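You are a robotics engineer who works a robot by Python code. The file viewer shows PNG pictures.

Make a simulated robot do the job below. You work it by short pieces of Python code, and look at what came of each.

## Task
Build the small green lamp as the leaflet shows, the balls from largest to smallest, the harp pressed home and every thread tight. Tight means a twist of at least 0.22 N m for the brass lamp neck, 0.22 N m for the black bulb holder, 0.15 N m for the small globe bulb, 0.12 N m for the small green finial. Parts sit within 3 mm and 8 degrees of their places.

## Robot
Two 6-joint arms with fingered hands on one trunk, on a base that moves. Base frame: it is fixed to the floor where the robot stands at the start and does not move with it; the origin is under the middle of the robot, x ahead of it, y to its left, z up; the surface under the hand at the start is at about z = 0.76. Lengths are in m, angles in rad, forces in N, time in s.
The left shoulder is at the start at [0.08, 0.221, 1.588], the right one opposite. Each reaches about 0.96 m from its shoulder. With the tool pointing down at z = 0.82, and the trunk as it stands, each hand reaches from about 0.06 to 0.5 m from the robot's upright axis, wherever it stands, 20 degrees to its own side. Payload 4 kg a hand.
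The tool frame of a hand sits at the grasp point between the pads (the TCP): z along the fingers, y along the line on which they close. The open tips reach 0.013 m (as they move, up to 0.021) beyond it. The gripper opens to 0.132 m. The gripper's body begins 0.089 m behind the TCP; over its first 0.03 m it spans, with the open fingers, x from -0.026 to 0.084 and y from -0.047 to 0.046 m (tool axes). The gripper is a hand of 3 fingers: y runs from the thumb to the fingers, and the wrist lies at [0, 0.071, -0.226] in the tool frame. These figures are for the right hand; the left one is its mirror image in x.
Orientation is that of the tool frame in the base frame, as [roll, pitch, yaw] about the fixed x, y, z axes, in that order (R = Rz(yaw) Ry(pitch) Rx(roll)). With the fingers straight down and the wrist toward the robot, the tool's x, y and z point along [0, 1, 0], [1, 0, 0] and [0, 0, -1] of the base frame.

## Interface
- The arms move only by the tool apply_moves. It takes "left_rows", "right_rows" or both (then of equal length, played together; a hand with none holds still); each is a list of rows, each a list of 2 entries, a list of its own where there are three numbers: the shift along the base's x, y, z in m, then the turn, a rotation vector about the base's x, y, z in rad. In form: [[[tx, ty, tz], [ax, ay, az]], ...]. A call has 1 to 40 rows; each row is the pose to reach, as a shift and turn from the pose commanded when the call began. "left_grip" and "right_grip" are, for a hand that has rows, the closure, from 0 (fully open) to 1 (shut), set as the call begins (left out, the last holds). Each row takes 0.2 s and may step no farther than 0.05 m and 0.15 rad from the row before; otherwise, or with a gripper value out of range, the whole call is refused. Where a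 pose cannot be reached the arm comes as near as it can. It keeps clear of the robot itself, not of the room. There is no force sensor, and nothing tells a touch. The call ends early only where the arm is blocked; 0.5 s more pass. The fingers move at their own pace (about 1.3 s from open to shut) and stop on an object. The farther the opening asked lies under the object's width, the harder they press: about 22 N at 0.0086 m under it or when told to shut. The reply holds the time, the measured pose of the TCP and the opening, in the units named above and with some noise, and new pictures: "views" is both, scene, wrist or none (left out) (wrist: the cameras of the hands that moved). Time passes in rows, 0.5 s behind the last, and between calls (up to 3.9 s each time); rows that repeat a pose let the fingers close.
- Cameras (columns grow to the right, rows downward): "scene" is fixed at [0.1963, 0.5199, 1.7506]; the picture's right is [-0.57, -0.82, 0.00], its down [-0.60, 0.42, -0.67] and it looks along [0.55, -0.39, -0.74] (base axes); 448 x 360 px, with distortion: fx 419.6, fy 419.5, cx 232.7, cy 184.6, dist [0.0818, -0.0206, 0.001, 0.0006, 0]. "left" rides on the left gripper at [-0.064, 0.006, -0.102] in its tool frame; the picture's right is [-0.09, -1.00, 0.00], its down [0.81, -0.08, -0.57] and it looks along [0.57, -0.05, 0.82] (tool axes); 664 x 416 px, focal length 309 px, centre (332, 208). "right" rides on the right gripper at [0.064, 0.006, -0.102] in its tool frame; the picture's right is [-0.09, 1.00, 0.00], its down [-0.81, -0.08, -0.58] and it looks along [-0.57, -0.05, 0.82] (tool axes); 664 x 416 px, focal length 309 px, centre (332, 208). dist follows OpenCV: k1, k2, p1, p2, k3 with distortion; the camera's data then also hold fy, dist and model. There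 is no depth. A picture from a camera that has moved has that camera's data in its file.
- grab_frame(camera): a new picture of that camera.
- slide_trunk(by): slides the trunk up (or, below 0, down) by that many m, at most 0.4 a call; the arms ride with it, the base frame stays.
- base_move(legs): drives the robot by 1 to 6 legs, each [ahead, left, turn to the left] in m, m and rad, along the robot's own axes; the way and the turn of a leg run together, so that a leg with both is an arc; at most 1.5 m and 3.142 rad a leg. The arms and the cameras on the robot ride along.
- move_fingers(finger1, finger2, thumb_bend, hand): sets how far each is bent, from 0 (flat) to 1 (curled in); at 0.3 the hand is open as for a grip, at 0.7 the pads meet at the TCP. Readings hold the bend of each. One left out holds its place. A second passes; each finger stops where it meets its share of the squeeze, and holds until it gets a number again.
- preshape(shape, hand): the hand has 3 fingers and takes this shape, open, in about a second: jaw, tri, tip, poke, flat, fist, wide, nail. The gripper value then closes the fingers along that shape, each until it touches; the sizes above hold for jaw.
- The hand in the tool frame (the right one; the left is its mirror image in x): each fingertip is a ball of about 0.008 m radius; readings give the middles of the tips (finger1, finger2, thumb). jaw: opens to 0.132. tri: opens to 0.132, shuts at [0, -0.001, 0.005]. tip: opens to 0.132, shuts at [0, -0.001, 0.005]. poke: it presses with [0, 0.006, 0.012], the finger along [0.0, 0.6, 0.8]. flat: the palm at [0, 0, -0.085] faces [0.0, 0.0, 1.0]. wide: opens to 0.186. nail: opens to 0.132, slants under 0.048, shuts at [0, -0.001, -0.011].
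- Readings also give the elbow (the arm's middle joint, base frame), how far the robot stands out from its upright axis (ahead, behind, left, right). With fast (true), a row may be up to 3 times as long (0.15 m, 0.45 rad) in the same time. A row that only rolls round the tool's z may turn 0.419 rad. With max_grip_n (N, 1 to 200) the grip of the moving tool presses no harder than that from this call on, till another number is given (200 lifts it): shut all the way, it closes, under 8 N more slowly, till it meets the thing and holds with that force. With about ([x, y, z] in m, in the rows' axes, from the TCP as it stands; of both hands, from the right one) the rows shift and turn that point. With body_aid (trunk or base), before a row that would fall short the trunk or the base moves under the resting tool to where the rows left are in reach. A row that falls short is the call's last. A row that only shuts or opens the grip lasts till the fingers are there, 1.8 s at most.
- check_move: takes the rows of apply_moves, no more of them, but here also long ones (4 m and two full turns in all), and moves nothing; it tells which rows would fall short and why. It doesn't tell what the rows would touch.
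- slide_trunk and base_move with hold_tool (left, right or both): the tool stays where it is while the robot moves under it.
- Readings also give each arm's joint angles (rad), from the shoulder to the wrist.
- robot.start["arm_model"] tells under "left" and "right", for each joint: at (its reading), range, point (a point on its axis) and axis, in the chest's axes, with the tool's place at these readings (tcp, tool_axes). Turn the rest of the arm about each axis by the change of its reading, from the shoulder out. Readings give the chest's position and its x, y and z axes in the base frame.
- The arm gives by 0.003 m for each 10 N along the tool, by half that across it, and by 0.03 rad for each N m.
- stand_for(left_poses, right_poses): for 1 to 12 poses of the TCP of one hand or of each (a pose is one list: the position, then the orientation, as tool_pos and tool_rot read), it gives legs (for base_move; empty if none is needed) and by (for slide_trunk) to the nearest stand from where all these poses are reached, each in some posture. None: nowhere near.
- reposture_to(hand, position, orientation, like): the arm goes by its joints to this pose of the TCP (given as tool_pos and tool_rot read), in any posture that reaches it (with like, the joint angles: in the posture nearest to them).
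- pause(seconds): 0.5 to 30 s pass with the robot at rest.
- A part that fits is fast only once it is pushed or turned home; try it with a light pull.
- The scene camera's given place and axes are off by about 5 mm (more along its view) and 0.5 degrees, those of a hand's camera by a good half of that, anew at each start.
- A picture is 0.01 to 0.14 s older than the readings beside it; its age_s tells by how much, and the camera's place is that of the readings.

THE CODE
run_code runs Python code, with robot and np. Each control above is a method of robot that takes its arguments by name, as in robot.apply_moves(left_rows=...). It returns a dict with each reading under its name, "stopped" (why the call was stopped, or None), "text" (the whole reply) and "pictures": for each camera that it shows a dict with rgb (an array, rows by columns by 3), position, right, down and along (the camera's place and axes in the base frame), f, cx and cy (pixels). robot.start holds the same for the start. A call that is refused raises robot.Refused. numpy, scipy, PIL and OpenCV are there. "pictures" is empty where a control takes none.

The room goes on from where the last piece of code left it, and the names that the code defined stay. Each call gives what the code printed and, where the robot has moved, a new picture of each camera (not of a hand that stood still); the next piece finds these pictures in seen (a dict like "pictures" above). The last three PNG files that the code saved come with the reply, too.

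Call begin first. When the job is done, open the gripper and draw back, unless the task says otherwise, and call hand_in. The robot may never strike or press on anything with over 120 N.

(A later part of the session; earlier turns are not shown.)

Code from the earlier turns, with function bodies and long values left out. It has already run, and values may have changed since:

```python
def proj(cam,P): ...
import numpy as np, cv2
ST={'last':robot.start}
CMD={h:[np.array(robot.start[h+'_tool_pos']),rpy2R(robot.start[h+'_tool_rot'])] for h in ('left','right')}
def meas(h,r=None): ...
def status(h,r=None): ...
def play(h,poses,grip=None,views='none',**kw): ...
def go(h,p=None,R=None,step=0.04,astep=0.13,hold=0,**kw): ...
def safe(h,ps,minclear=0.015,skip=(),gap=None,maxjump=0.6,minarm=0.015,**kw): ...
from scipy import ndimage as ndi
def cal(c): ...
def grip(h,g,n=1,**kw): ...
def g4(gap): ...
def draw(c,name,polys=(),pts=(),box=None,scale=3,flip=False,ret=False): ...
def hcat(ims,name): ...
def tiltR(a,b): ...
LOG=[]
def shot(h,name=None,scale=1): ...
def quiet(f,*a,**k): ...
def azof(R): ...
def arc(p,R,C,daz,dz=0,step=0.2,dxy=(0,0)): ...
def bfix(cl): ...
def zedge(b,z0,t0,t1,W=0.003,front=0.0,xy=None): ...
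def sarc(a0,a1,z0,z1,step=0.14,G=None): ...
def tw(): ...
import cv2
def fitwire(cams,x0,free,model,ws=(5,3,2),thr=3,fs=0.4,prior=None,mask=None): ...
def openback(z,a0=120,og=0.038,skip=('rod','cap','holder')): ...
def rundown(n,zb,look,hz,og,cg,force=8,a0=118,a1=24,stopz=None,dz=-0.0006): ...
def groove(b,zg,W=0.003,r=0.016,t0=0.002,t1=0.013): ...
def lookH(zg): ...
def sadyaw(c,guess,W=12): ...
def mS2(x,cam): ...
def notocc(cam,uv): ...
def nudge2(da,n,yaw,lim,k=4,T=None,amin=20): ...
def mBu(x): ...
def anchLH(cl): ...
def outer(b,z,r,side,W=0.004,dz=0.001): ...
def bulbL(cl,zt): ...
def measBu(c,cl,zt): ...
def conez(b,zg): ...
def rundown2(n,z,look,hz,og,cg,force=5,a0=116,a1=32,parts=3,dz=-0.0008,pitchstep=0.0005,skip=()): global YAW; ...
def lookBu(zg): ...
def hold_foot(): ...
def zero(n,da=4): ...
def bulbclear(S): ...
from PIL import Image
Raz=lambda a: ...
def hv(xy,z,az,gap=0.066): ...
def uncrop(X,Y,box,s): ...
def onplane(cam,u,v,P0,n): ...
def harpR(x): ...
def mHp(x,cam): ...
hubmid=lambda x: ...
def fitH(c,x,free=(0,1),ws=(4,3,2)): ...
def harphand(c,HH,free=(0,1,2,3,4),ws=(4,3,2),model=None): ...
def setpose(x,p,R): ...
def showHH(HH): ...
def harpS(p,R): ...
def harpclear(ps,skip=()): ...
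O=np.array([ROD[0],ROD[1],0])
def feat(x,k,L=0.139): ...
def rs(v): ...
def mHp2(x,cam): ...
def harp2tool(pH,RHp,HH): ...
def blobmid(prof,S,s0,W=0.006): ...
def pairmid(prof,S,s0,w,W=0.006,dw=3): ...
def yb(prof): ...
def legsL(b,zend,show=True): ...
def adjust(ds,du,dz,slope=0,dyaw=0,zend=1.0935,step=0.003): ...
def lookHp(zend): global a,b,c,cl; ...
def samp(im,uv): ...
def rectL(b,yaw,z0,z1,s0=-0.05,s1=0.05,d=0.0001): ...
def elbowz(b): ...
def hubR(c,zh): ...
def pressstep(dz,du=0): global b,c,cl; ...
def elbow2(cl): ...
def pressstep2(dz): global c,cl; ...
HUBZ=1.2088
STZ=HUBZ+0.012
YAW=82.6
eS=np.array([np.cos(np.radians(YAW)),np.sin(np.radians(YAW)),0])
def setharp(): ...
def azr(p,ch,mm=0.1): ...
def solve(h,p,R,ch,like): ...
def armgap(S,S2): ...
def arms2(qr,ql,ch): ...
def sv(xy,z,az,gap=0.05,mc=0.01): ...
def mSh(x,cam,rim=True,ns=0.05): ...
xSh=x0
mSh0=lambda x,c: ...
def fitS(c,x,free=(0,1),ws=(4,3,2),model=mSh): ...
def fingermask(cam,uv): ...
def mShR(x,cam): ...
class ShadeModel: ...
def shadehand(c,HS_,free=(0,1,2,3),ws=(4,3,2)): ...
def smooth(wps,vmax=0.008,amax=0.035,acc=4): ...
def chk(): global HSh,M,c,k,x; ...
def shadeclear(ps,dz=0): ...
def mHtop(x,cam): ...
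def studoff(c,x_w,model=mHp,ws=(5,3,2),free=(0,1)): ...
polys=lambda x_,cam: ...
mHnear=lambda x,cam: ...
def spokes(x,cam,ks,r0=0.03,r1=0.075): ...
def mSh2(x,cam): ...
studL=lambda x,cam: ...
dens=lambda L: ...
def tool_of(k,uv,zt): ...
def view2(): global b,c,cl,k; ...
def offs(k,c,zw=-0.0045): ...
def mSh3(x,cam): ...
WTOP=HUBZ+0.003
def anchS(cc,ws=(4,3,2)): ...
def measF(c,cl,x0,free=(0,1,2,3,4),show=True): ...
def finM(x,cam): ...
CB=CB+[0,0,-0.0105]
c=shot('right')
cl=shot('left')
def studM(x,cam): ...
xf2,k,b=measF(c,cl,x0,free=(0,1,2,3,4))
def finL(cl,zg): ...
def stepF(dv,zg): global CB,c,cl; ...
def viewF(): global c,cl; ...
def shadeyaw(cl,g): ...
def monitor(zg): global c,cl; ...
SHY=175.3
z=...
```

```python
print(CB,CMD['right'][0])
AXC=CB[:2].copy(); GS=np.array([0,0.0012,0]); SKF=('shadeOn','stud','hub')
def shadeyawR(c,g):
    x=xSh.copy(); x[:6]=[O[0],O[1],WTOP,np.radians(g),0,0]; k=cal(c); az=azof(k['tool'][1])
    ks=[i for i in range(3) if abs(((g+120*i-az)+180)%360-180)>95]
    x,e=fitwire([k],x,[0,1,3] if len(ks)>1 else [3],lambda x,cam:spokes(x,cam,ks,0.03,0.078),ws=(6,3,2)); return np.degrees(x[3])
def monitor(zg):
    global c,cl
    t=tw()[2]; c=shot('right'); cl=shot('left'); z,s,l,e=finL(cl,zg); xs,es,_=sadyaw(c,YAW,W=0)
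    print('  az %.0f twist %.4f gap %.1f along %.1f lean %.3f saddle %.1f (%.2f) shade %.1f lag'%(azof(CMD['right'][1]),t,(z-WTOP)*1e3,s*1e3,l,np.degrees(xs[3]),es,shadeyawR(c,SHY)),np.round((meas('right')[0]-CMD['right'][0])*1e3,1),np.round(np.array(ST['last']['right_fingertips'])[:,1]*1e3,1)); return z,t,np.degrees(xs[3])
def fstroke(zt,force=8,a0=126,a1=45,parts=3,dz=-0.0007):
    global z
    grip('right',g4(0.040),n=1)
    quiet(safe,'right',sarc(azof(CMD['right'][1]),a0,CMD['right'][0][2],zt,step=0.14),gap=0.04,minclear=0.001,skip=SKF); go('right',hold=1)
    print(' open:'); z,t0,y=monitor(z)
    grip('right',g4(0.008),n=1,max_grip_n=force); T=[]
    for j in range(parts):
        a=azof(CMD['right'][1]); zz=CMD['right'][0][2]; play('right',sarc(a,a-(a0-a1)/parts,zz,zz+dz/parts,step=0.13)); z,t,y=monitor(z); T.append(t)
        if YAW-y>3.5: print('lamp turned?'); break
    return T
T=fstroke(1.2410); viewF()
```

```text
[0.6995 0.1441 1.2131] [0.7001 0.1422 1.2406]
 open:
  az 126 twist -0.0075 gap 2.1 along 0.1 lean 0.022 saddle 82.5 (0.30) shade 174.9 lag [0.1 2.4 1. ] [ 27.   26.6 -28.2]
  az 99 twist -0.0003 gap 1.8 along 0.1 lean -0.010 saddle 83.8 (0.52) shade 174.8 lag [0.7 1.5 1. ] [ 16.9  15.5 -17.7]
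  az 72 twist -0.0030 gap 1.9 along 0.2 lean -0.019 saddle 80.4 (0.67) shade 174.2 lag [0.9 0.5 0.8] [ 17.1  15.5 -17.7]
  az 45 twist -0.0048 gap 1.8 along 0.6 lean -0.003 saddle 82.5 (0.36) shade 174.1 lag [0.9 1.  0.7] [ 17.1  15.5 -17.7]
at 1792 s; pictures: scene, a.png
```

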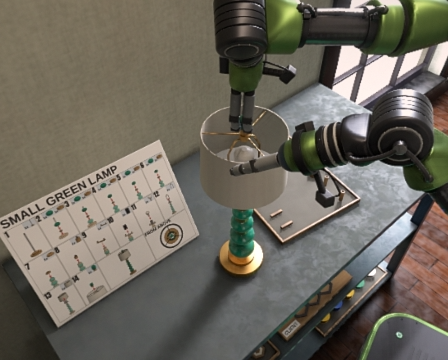

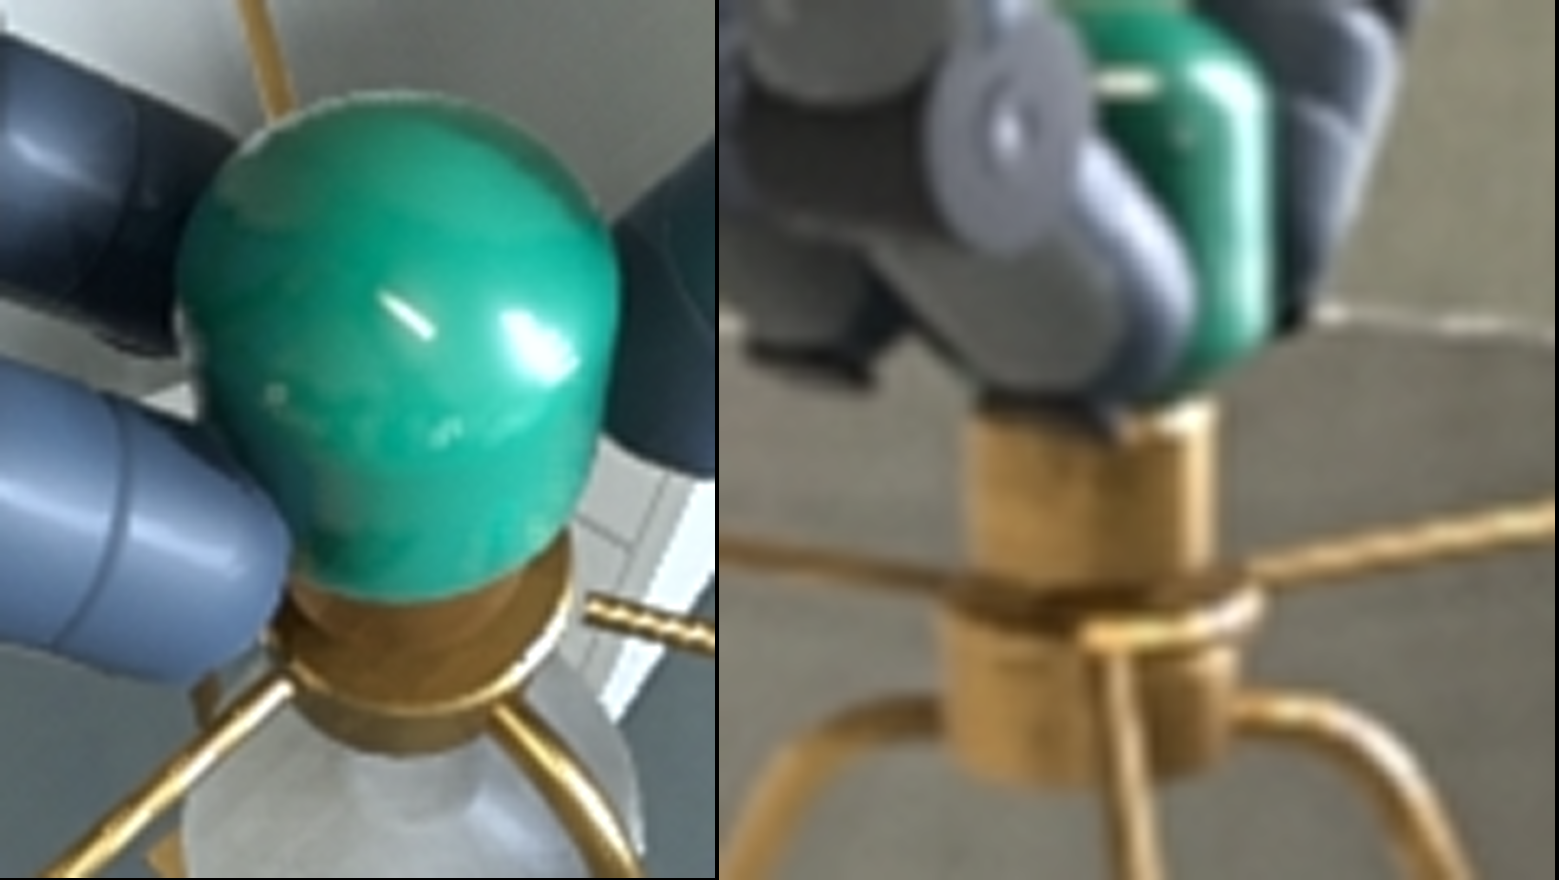

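```python
AXC=AXC-eS[:2]*0.0005
for i in range(3):
    T=fstroke(z+0.0275)
    if max(T)>0.003: break
viewF()
```

```text
open:
  az 126 twist -0.0025 gap 1.8 along 0.1 lean 0.002 saddle 82.5 (0.41) shade 175.1 lag [-0.5  1.3  1.5] [ 27.3  28.1 -28.9]
  az 99 twist -0.0033 gap 1.6 along 0.3 lean -0.017 saddle 84.5 (0.54) shade 174.8 lag [-0.5  1.7  1.1] [ 16.9  17.3 -17.6]
  az 72 twist -0.0021 gap 1.7 along 0.4 lean -0.016 saddle 79.9 (0.56) shade 173.6 lag [-0.3  1.7  1.4] [ 16.9  16.  -17.6]
  az 45 twist -0.0028 gap 1.5 along 0.8 lean -0.003 saddle 82.7 (0.30) shade 174.1 lag [0.1 2.1 0.2] [ 17.   16.  -17.6]
 open:
  az 126 twist -0.0035 gap 1.6 along 0.2 lean -0.008 saddle 82.7 (0.22) shade 174.9 lag [0.2 1.1 1.2] [ 28.2  27.9 -29.6]
  az 99 twist -0.0033 gap 1.5 along 0.2 lean -0.014 saddle 83.6 (0.51) shade 174.8 lag [0.1 1.9 0.5] [ 17.3  15.9 -16.7]
  az 72 twist -0.0050 gap 1.4 along 0.5 lean -0.021 saddle 80.5 (0.51) shade 173.7 lag [0.3 2.2 1.9] [ 17.2  15.9 -16.7]
  az 45 twist -0.0008 gap 1.2 along 1.0 lean 0.004 saddle 83.6 (0.38) shade 173.8 lag [0.3 2.4 2. ] [ 17.2  16.8 -16.7]
 open:
  az 126 twist -0.0025 gap 1.5 along 0.3 lean 0.009 saddle 82.7 (0.27) shade 175.6 lag [0.5 4.1 0.9] [ 28.   26.1 -29.6]
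  az 99 twist -0.0043 gap 1.5 along -0.9 lean 0.055 saddle 84.4 (0.52) shade 175.1 lag [0.3 4.  1. ] [ 16.6  16.1 -17.1]
  az 72 twist -0.0030 gap 1.1 along 0.4 lean -0.023 saddle 80.3 (0.48) shade 173.9 lag [0.8 2.7 0.8] [ 16.6  16.1 -17.1]
  az 45 twist -0.0068 gap 1.0 along 0.5 lean -0.000 saddle 82.5 (0.38) shade 174.1 lag [0.8 2.6 0.8] [ 16.6  16.1 -17.1]
at 1826 s; pictures: scene, a.png
```

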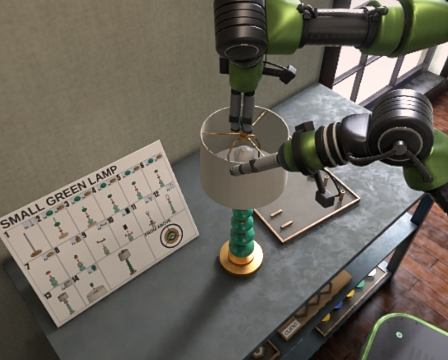

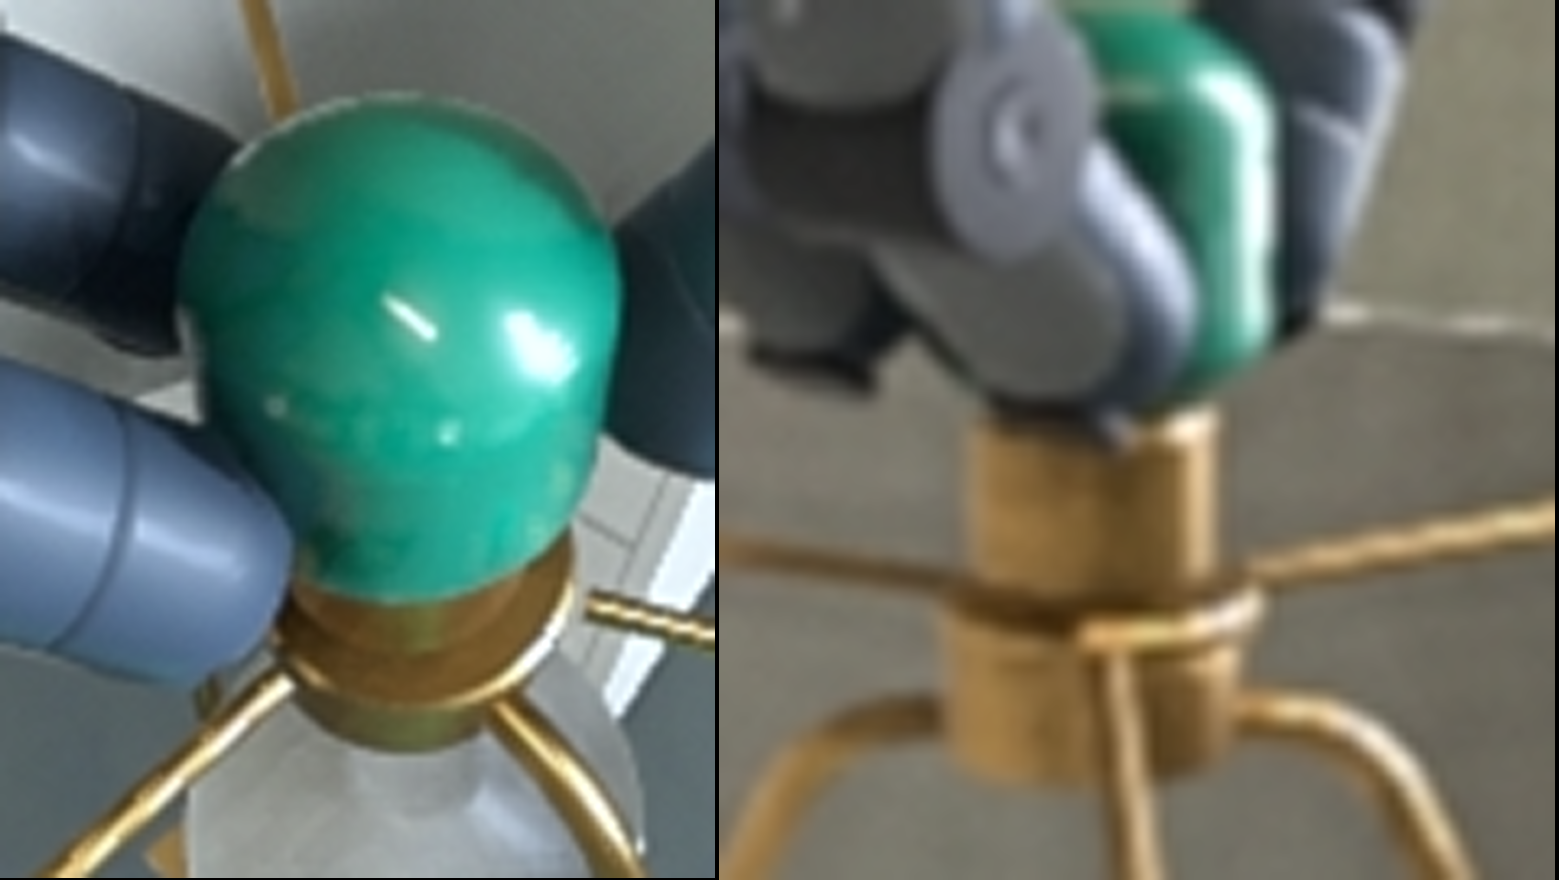

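```python
AXC=AXC-eS[:2]*0.0003
def fstroke(zt,force=8,a0=126,a1=45,parts=3,dz=-0.0006):
    global z
    grip('right',g4(0.040),n=1)
    quiet(safe,'right',sarc(azof(CMD['right'][1]),a0,CMD['right'][0][2],zt,step=0.14),gap=0.04,minclear=0.001,skip=SKF); go('right',hold=1)
    grip('right',g4(0.008),n=1,max_grip_n=force); T=[]; stop=False
    for j in range(parts):
        a=azof(CMD['right'][1]); zz=CMD['right'][0][2]; play('right',sarc(a,a-(a0-a1)/parts,zz,zz+dz/parts,step=0.13)); z,t,y=monitor(z); T.append(t)
        if shadeyawR(c,SHY)<171.5: print('shade turned'); stop=True; break
    return T,stop
for i in range(4):
    T,stop=fstroke(z+0.0275); print(' mean twist %.4f'%np.mean(T))
    if stop or np.mean(T[-2:])>0.0003: break
viewF()
```

```text
az 99 twist -0.0033 gap 0.9 along 0.2 lean -0.012 saddle 83.5 (0.48) shade 175.1 lag [0.2 3.5 1.8] [ 17.7  17.5 -18.3]
  az 72 twist -0.0050 gap 1.0 along 0.4 lean -0.009 saddle 79.2 (0.66) shade 173.6 lag [0.2 3.5 2.1] [ 17.7  17.5 -18.2]
  az 45 twist -0.0038 gap 0.7 along 0.3 lean -0.010 saddle 83.3 (0.52) shade 173.8 lag [1.2 1.4 1.6] [ 17.7  17.5 -18.2]
 mean twist -0.0040
  az 99 twist -0.0013 gap 0.7 along 0.2 lean -0.011 saddle 84.5 (0.57) shade 174.6 lag [0.  1.7 1.3] [ 16.5  17.3 -18.1]
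  az 72 twist -0.0030 gap 0.7 along 0.4 lean -0.009 saddle 80.2 (0.68) shade 173.5 lag [0.3 1.8 1.5] [ 16.5  17.3 -18.1]
  az 45 twist -0.0058 gap -1.4 along 0.9 lean 0.013 saddle 82.7 (0.55) shade 174.4 lag [-0.1  2.   1.4] [ 16.5  17.3 -18.1]
 mean twist -0.0034
  az 99 twist -0.0033 gap -1.3 along 0.2 lean -0.015 saddle 85.4 (0.50) shade 175.2 lag [1.1 1.2 1.4] [ 17.1  17.3 -16.7]
  az 72 twist -0.0030 gap -1.2 along 0.5 lean -0.013 saddle 79.8 (0.70) shade 175.1 lag [1.3 1.3 1.6] [ 17.1  17.3 -16.7]
  az 45 twist -0.0048 gap -1.6 along 0.6 lean 0.058 saddle 82.8 (0.41) shade 174.2 lag [0.7 1.9 1. ] [ 17.1  17.3 -16.7]
 mean twist -0.0037
  az 99 twist -0.0033 gap -1.7 along -0.9 lean 0.103 saddle 84.9 (0.53) shade 174.7 lag [0.1 1.8 0.8] [ 15.8  16.2 -18.2]
  az 72 twist -0.0040 gap -1.5 along -0.1 lean 0.055 saddle 83.6 (0.34) shade 173.1 lag [1.1 2.6 2.2] [ 15.8  16.2 -18.2]
  az 45 twist -0.0038 gap -1.6 along 0.3 lean 0.060 saddle 82.7 (0.39) shade 173.9 lag [1.1 2.8 2.2] [ 15.8  16.2 -18.2]
 mean twist -0.0037
at 1873 s; pictures: scene, right, a.png
```

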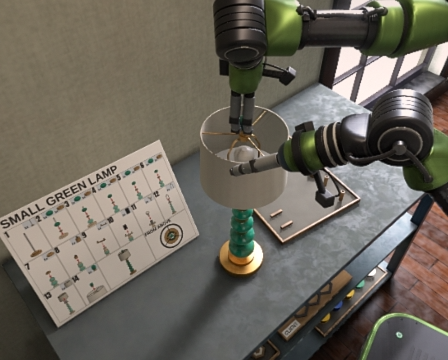

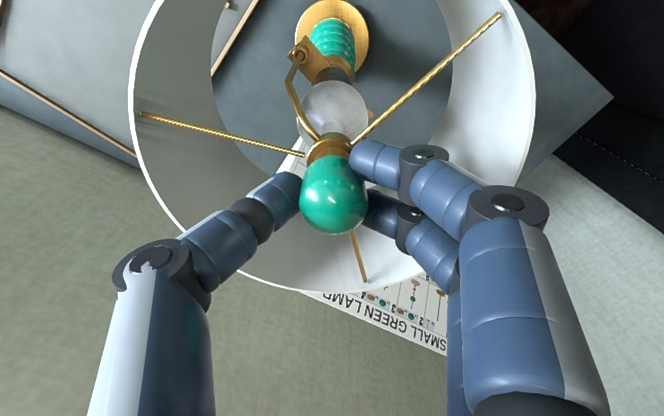

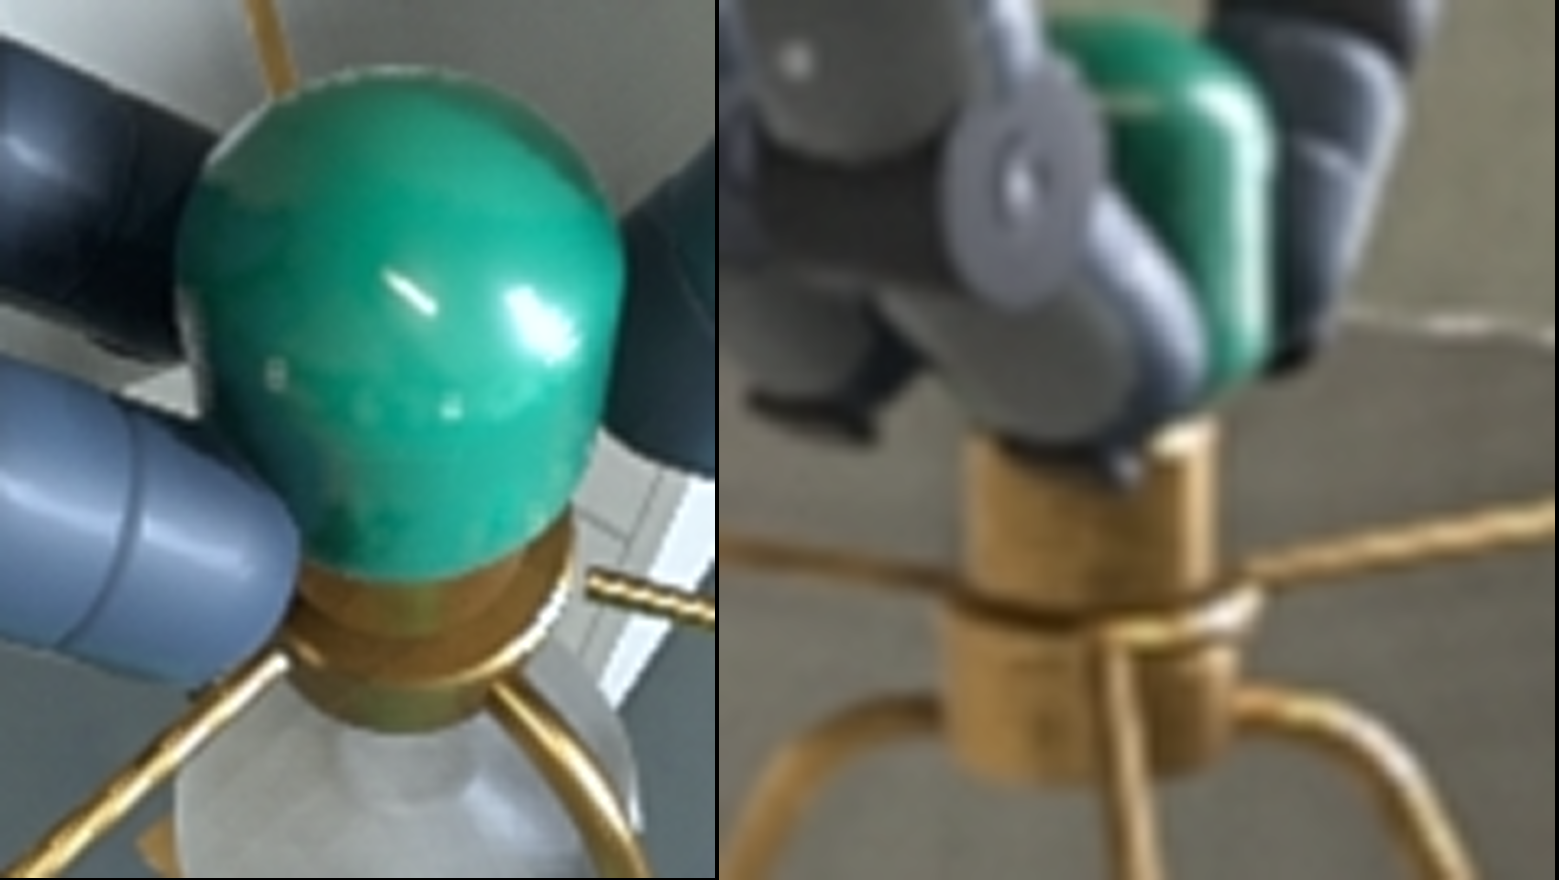

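```python
def mon2():
    global c
    t=tw()[2]; c=shot('right'); sy=shadeyawR(c,SHY)
    print('  az %.0f twist %.4f shade %.1f lag'%(azof(CMD['right'][1]),t,sy),np.round((meas('right')[0]-CMD['right'][0])*1e3,1),np.round(np.array(ST['last']['right_fingertips'])[:,1]*1e3,1)); return t,sy
def fstroke2(force=8,a0=126,a1=45,parts=6,dz=-0.0005,zt=WTOP+0.0275,symin=171.0):
    grip('right',g4(0.040),n=1)
    quiet(safe,'right',sarc(azof(CMD['right'][1]),a0,CMD['right'][0][2],zt,step=0.14),gap=0.04,minclear=0.001,skip=SKF); go('right',hold=1)
    grip('right',g4(0.004),n=2,max_grip_n=force); T=[]; stop=False
    for j in range(parts):
        a=azof(CMD['right'][1]); zz=CMD['right'][0][2]; play('right',sarc(a,a-(a0-a1)/parts,zz,zz+dz/parts,step=0.12)); t,sy=mon2(); T.append(t)
        if sy<symin: print('shade turned'); stop=True; break
    print(' mean twist %.4f'%np.mean(T)); return T,stop
for i in range(2):
    T,stop=fstroke2()
    if stop or np.mean(T[-3:])>-0.0008: break
viewF()
```

```text
az 112 twist -0.0029 shade 173.9 lag [-0.   1.8  1.3] [ 16.1  15.9 -19. ]
  az 99 twist -0.0043 shade 175.5 lag [0.  1.8 1.3] [ 16.1  15.9 -19. ]
  az 85 twist -0.0037 shade 174.9 lag [0.4 1.9 1.3] [ 16.1  15.9 -18.3]
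  az 72 twist -0.0040 shade 173.6 lag [0.7 0.7 1.7] [ 16.1  15.9 -18.3]
  az 58 twist -0.0044 shade 173.8 lag [0.5 0.5 1.7] [ 16.1  15.9 -18.3]
  az 45 twist -0.0028 shade 174.1 lag [0.7 0.9 1.7] [ 16.1  15.9 -18.3]
 mean twist -0.0037
  az 112 twist -0.0049 shade 174.8 lag [-0.8  1.6  1.3] [ 15.6  16.6 -18.4]
  az 99 twist -0.0043 shade 174.7 lag [-0.6  1.8  1.4] [ 15.6  16.6 -18.4]
  az 85 twist -0.0027 shade 175.3 lag [-0.7  2.2  1.6] [ 15.6  16.6 -18.4]
  az 72 twist 0.0010 shade 173.7 lag [-0.8  1.9  1.6] [ 15.6  16.6 -18.4]
  az 58 twist -0.0004 shade 173.8 lag [-0.1  2.1  1.7] [ 15.6  16.6 -18.4]
  az 45 twist -0.0048 shade 173.9 lag [-0.1  2.4  1.7] [ 15.6  15.3 -18.4]
 mean twist -0.0027
at 1901 s; pictures: scene, a.png
```

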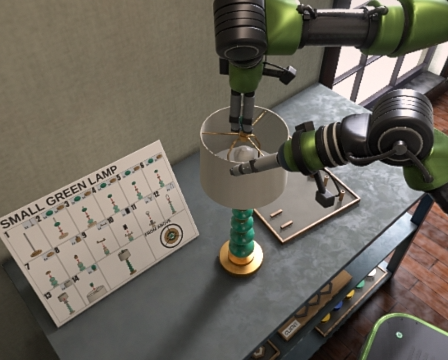

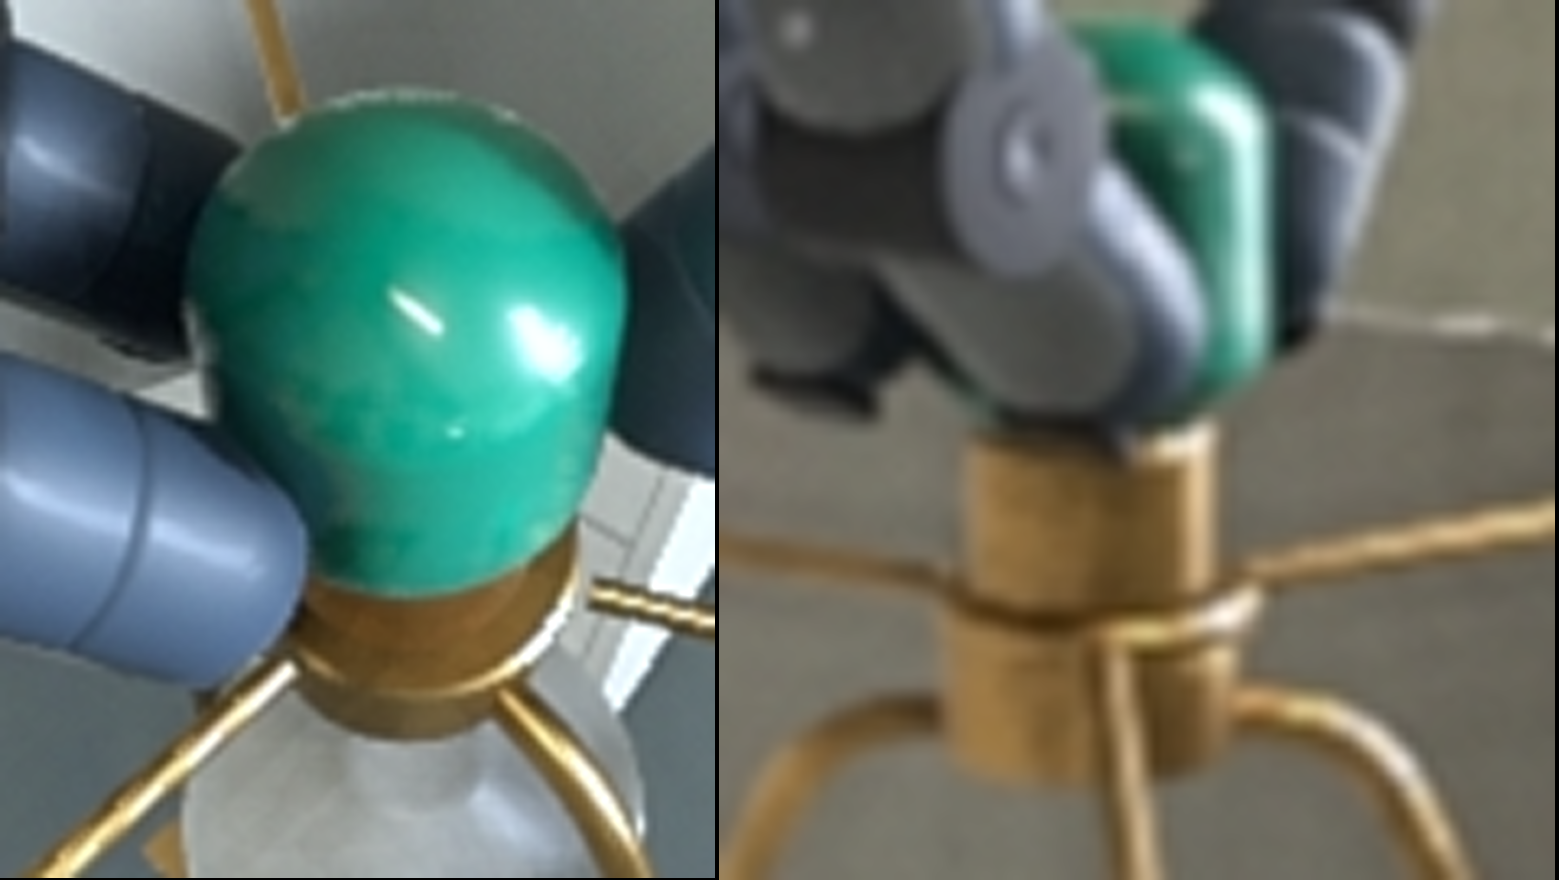

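```python
clPrev=cl
for i in range(2):
    T,stop=fstroke2()
    if stop or np.mean(T[-4:])>-0.0012: break
viewF()
def ftop(cl):
    b=bfix(cl); return zedge(b,WTOP+0.0425,0.0005,0.004,W=0.003)
print(ftop(clPrev)-WTOP,ftop(cl)-WTOP)
```

```text
az 112 twist 0.0011 shade 174.7 lag [-0.1  0.7  0.6] [ 15.3  15.2 -18.8]
  az 99 twist 0.0007 shade 174.9 lag [-0.1  0.9  0.7] [ 15.3  15.2 -18.8]
  az 85 twist -0.0017 shade 175.3 lag [-0.3  1.6  1.4] [ 15.7  15.2 -18.8]
  az 72 twist -0.0010 shade 176.5 lag [-0.1  1.7  1.4] [ 15.2  15.2 -18.8]
  az 58 twist -0.0004 shade 173.9 lag [-0.1  1.7  1.5] [ 16.3  15.2 -18.8]
  az 45 twist -0.0018 shade 174.0 lag [-0.   2.4  1.1] [ 15.   14.1 -18.8]
 mean twist -0.0005
  az 112 twist -0.0049 shade 175.1 lag [0.1 1.  1.5] [ 16.6  17.  -18.5]
  az 99 twist -0.0033 shade 175.2 lag [-0.2  1.1  1.5] [ 16.6  16.  -18.5]
  az 85 twist 0.0013 shade 174.7 lag [-0.1  1.2  1.6] [ 16.6  16.  -18.5]
  az 72 twist 0.0009 shade 173.1 lag [-0.1  1.7  0.5] [ 15.1  16.  -18.5]
  az 58 twist -0.0054 shade 174.1 lag [-0.2  1.7  0.5] [ 15.1  16.  -18.5]
  az 45 twist -0.0098 shade 174.2 lag [-0.   2.1  0.5] [ 15.1  16.  -18.5]
 mean twist -0.0035
0.0411999999999999 0.04049999999999998
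at 1928 s; pictures: scene, a.png
```

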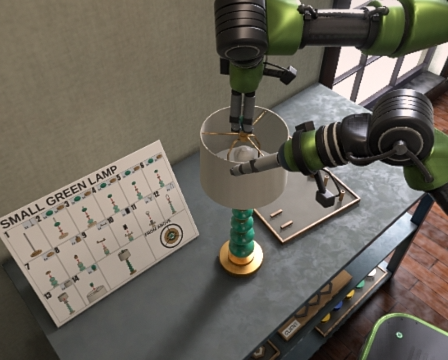

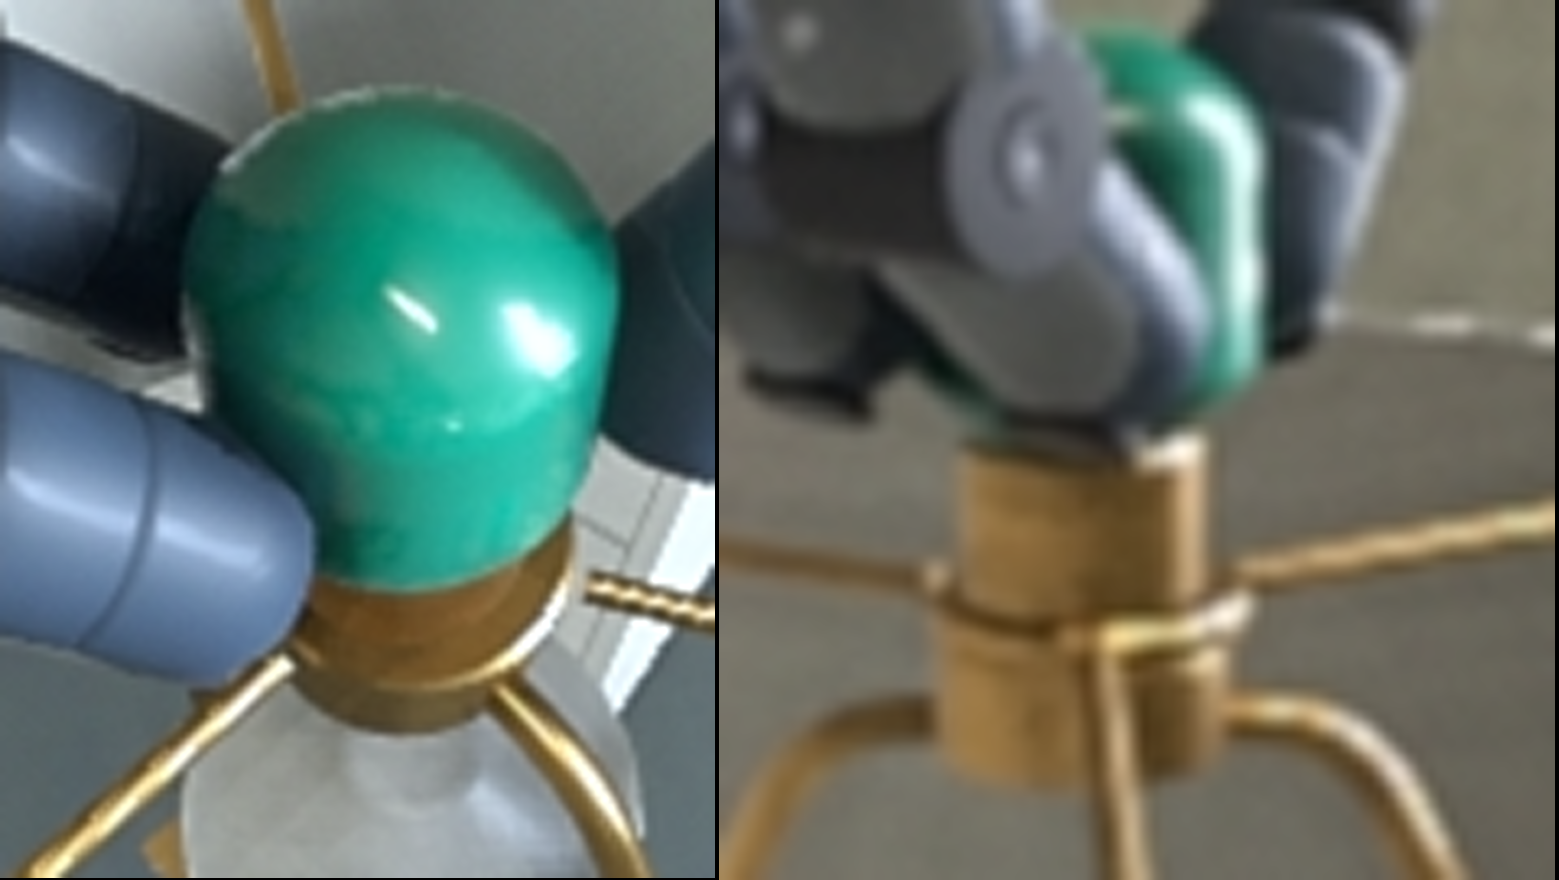

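```python
def openlook(zt=WTOP+0.0275,a0=126):
    grip('right',g4(0.042),n=1)
    quiet(safe,'right',sarc(azof(CMD['right'][1]),a0,CMD['right'][0][2],zt,step=0.14),gap=0.04,minclear=0.001,skip=SKF); go('right',hold=2)
    cs=[shot('right') for _ in range(3)]; cl=[shot('left') for _ in range(3)]
    r=dict(cs[-1]); r['rgb']=np.mean([q['rgb'] for q in cs],0); l=dict(cl[-1]); l['rgb']=np.mean([q['rgb'] for q in cl],0)
    b=bfix(l); top=zedge(b,WTOP+0.041,-0.002,0.002,W=0.003); hb=zedge(b,HUBZ-0.0095,0.004,0.007,W=0.002,front=-0.009); print('  top over hub bottom %.2f'%((top-hb)*1e3),'top %.2f'%((top-WTOP)*1e3)); return r,l
def tex(r,box=(300,148,372,235),s=9):
    im=r['rgb'][box[1]:box[3],box[0]:box[2],1].astype(np.float32); d=ndi.gaussian_filter(im,0.6)-ndi.gaussian_filter(im,5)
    return cv2.resize(np.repeat(np.clip(128+d*9,0,255)[::-1,::-1,None],3,2).astype(np.uint8),None,fx=s,fy=s,interpolation=cv2.INTER_CUBIC)
def turnF(force,a1=45,parts=6,dz=-0.0005,symin=169):
    grip('right',g4(0.002),n=2,max_grip_n=force); T=[]; a0=azof(CMD['right'][1])
    for j in range(parts):
        a=azof(CMD['right'][1]); zz=CMD['right'][0][2]; play('right',sarc(a,a-(a0-a1)/parts,zz,zz+dz/parts,step=0.1)); t,sy=mon2(); T.append(t)
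        if sy<symin: print('shade turned'); break
    print(' mean twist %.4f'%np.mean(T)); return T
FL=[openlook()]; T=turnF(8); FL.append(openlook())
hcat([tex(f[0]) for f in FL],'a')
```

```text
  top over hub bottom 53.80 top 40.70
  az 112 twist -0.0039 shade 174.3 lag [-0.5  1.3  2.3] [ 16.4  17.7 -17.4]
  az 99 twist -0.0053 shade 174.0 lag [-0.5  1.5  2.3] [ 16.4  17.7 -17.4]
  az 85 twist -0.0037 shade 173.9 lag [0.3 2.5 1.4] [ 16.4  17.7 -17.4]
  az 72 twist -0.0040 shade 173.1 lag [0.3 2.3 1.4] [ 16.4  17.7 -17.4]
  az 58 twist -0.0044 shade 175.2 lag [-0.2  1.   2.2] [ 16.4  17.7 -17.4]
  az 45 twist -0.0028 shade 173.3 lag [-0.4  1.1  2.1] [ 16.4  17.7 -17.4]
 mean twist -0.0040
  top over hub bottom 53.80 top 40.60
at 1948 s; pictures: scene, right, a.png
```

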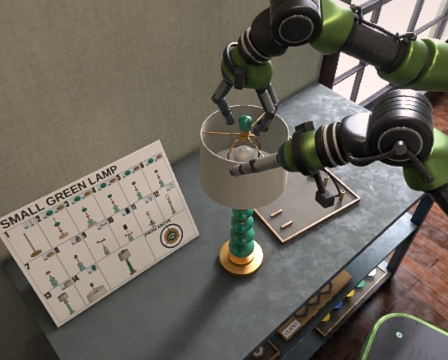

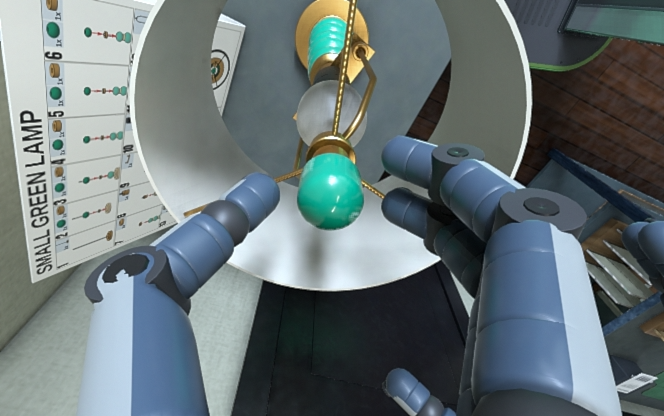

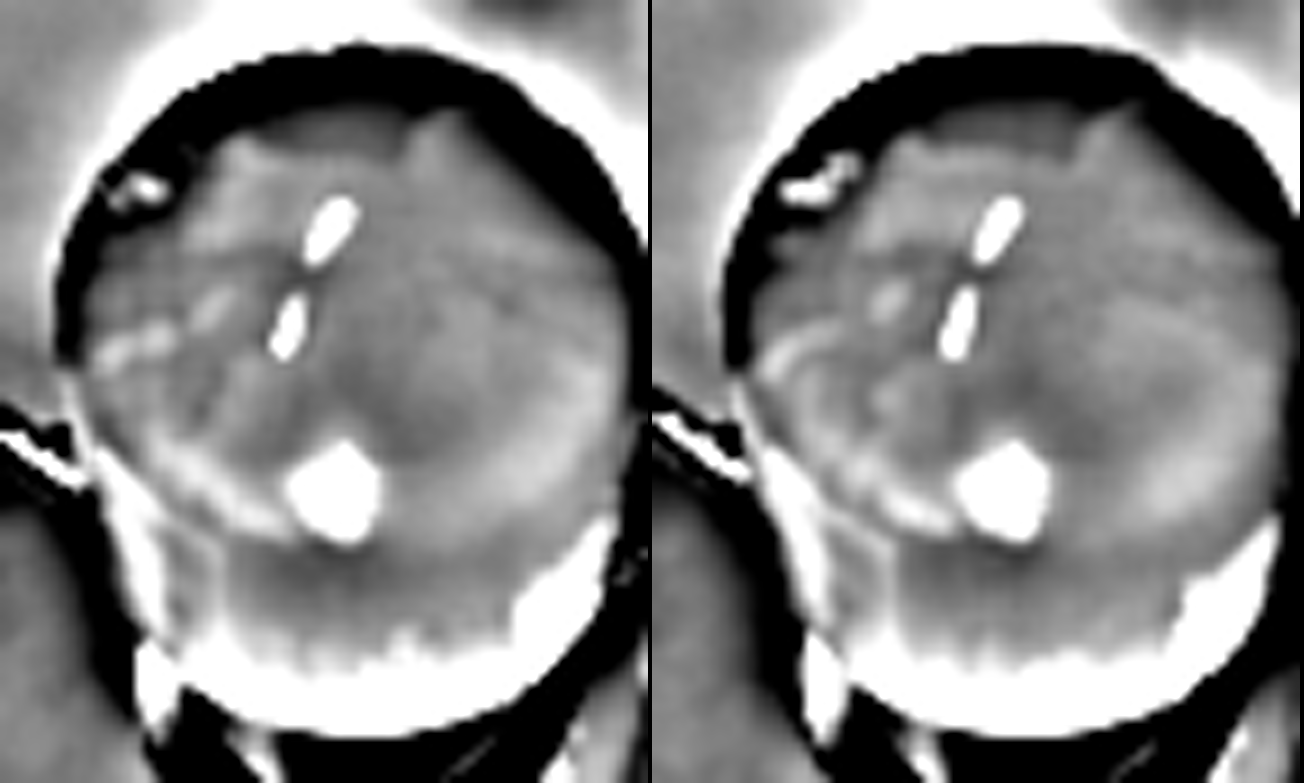

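```python
for i in range(3):
    T=turnF(13); FL.append(openlook())
    if np.mean(T[-3:])>0.0: break
hcat([tex(f[0],s=6) for f in FL[-4:]],'a')
b=bfix(FL[-1][1]); b['rgb']=b['rgb'].astype(np.uint8); draw(b,'b',box=(295,165,367,240),scale=12,flip=True)
```

```text
az 112 twist 0.0011 shade 174.7 lag [-0.5  2.2  0.3] [ 14.2  15.1 -18.1]
  az 99 twist 0.0007 shade 173.7 lag [-0.6  2.4  0.3] [ 14.2  15.1 -18.1]
  az 85 twist 0.0003 shade 172.8 lag [-0.9  2.5  0.5] [ 14.2  15.1 -18.1]
  az 72 twist 0.0060 shade 174.1 lag [-0.6  2.6  0.5] [ 14.2  15.1 -18.1]
  az 58 twist 0.0026 shade 173.9 lag [-0.7  2.9  0.7] [ 14.2  15.1 -18.1]
  az 45 twist 0.0022 shade 175.5 lag [-1.   2.2  1.6] [ 13.   15.1 -18.1]
 mean twist 0.0021
  top over hub bottom 53.70 top 40.50
at 1962 s; pictures: scene, a.png, b.png
```

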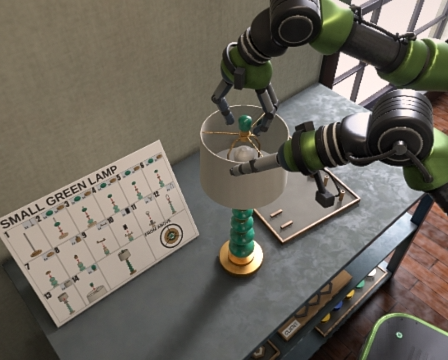

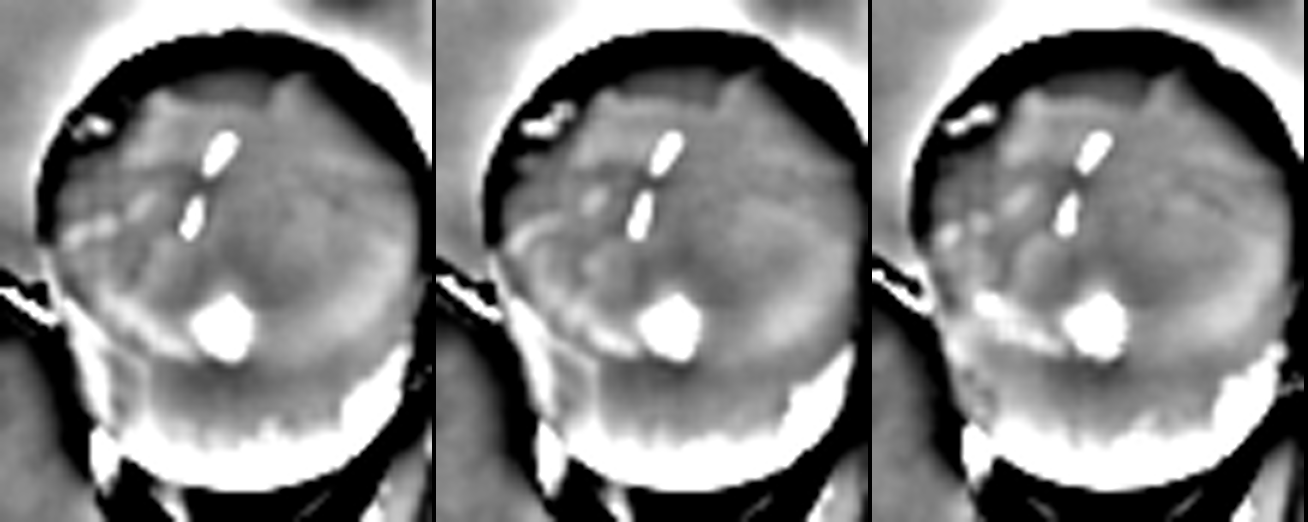

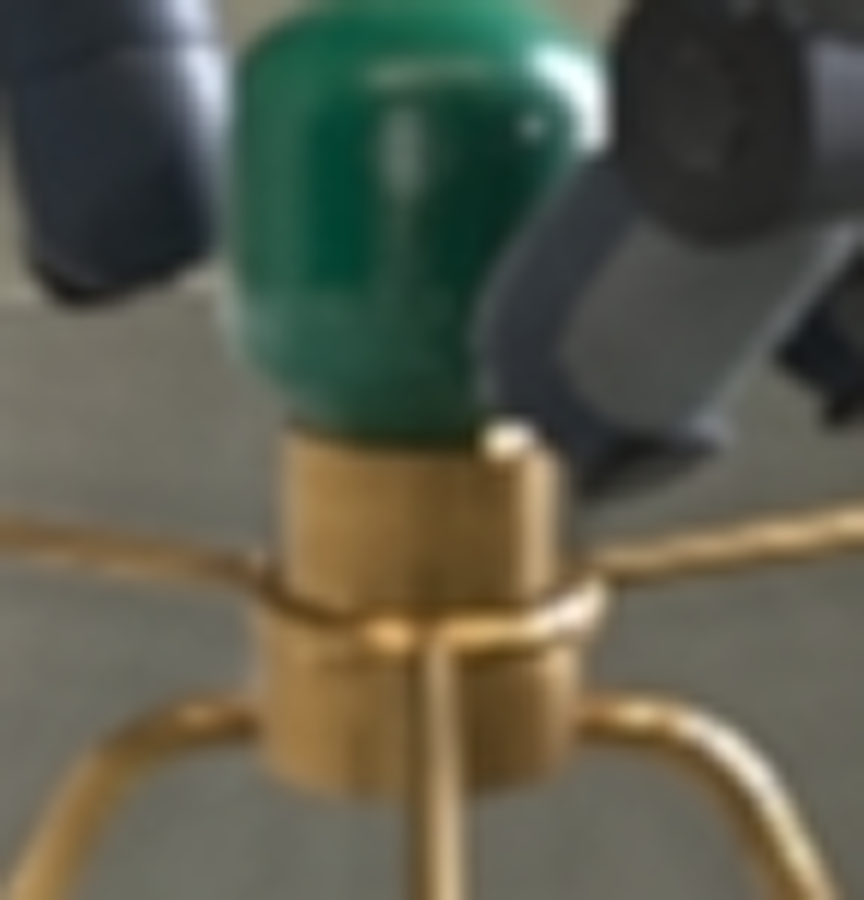

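```python
T=turnF(16,parts=10,symin=168); FL.append(openlook())
hcat([tex(f[0],s=7) for f in FL[-3:]],'a')
xs,es,_=sadyaw(LOG[-4],YAW,W=6); print(np.degrees(xs[3]),es,xs[:2])
```

```text
az 118 twist 0.0068 shade 173.5 lag [-0.2  2.2  2.2] [ 14.3  14.7 -17.4]
  az 110 twist 0.0032 shade 174.4 lag [-0.1  2.   0.4] [ 14.7  14.7 -16.8]
  az 102 twist 0.0046 shade 172.5 lag [-0.4  2.   0.6] [ 14.7  14.7 -16.8]
  az 94 twist 0.0120 shade 172.7 lag [-0.5  2.1  0.5] [ 14.2  14.7 -16.8]
  az 86 twist 0.0133 shade 172.9 lag [-0.4  2.   0.6] [ 14.2  16.8 -16.8]
  az 77 twist 0.0117 shade 173.5 lag [-1.2  1.5 -0.1] [ 14.2  16.8 -16.8]
  az 69 twist 0.0081 shade 174.4 lag [-0.9  0.7  0.1] [ 14.2  16.8 -16.8]
  az 61 twist 0.0024 shade 173.0 lag [-0.8  0.3  1.2] [ 12.   16.9 -16.8]
  az 53 twist 0.0058 shade 175.4 lag [-1.1  1.6  0.1] [ 11.3  16.9 -16.8]
  az 45 twist 0.0022 shade 174.0 lag [-2.2  4.3  0.3] [ 11.3  17.5 -15.9]
 mean twist 0.0070
  top over hub bottom 51.00 top 39.10
85.67322735433439 0.7210643515548052 [0.6988 0.1433]
at 1979 s; pictures: scene, a.png
```

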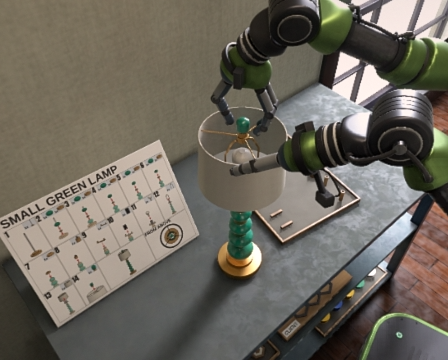

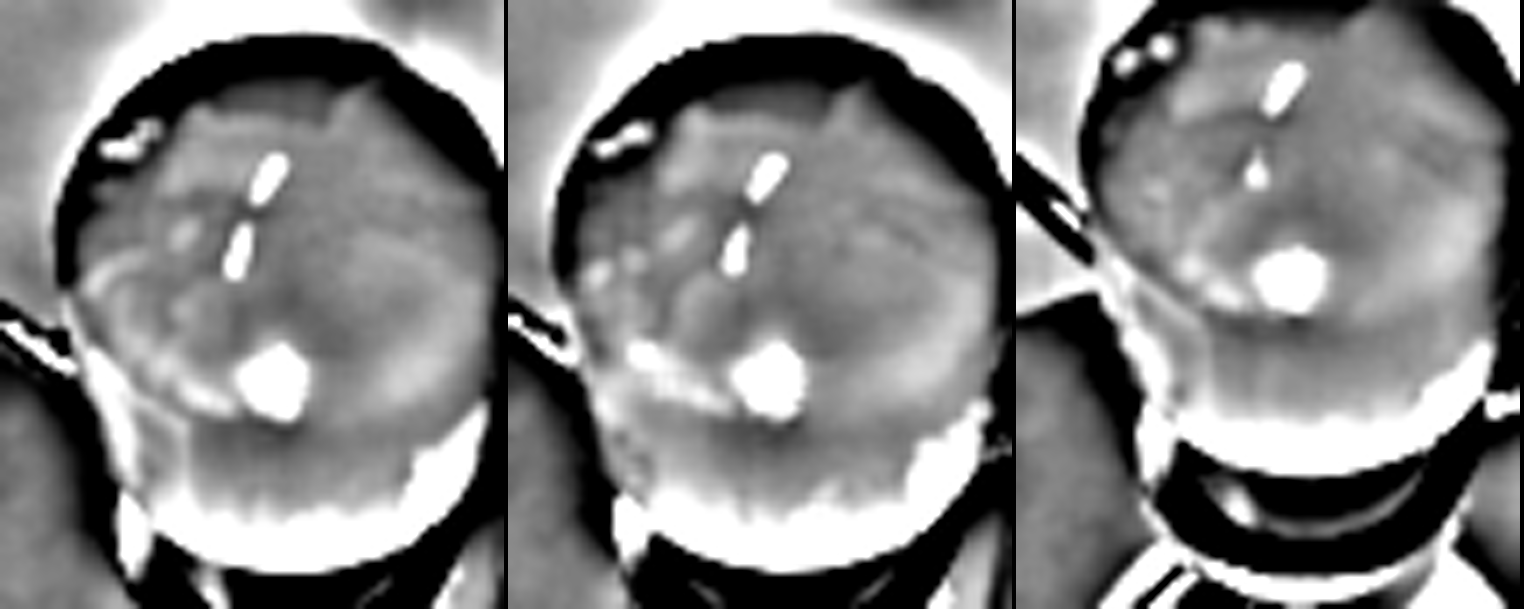

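```python
c=shot('right'); cl=shot('left')
Image.fromarray(c['rgb'][::-1,::-1]).resize((1328,832),Image.BICUBIC).save('a.png')
hcat([draw(dict(bfix(FL[-2][1]),rgb=FL[-2][1]['rgb'].astype(np.uint8)),None,box=(200,100,460,260),scale=3.7,flip=True,ret=True),draw(bfix(cl),None,box=(200,100,460,260),scale=3.7,flip=True,ret=True)],'b'); status('right')
```

```text
right t 1978.5 pos [0.7006 0.1461 1.2408] err [0.2 2.1 1.5] rerr [ 0.002  0.002 -0.005] gap 0.0432 q [-0.658, 0.796, 0.0, 1.232, -0.291, -1.391, -2.723] stop None
at 1979 s; pictures: a.png, b.png
```

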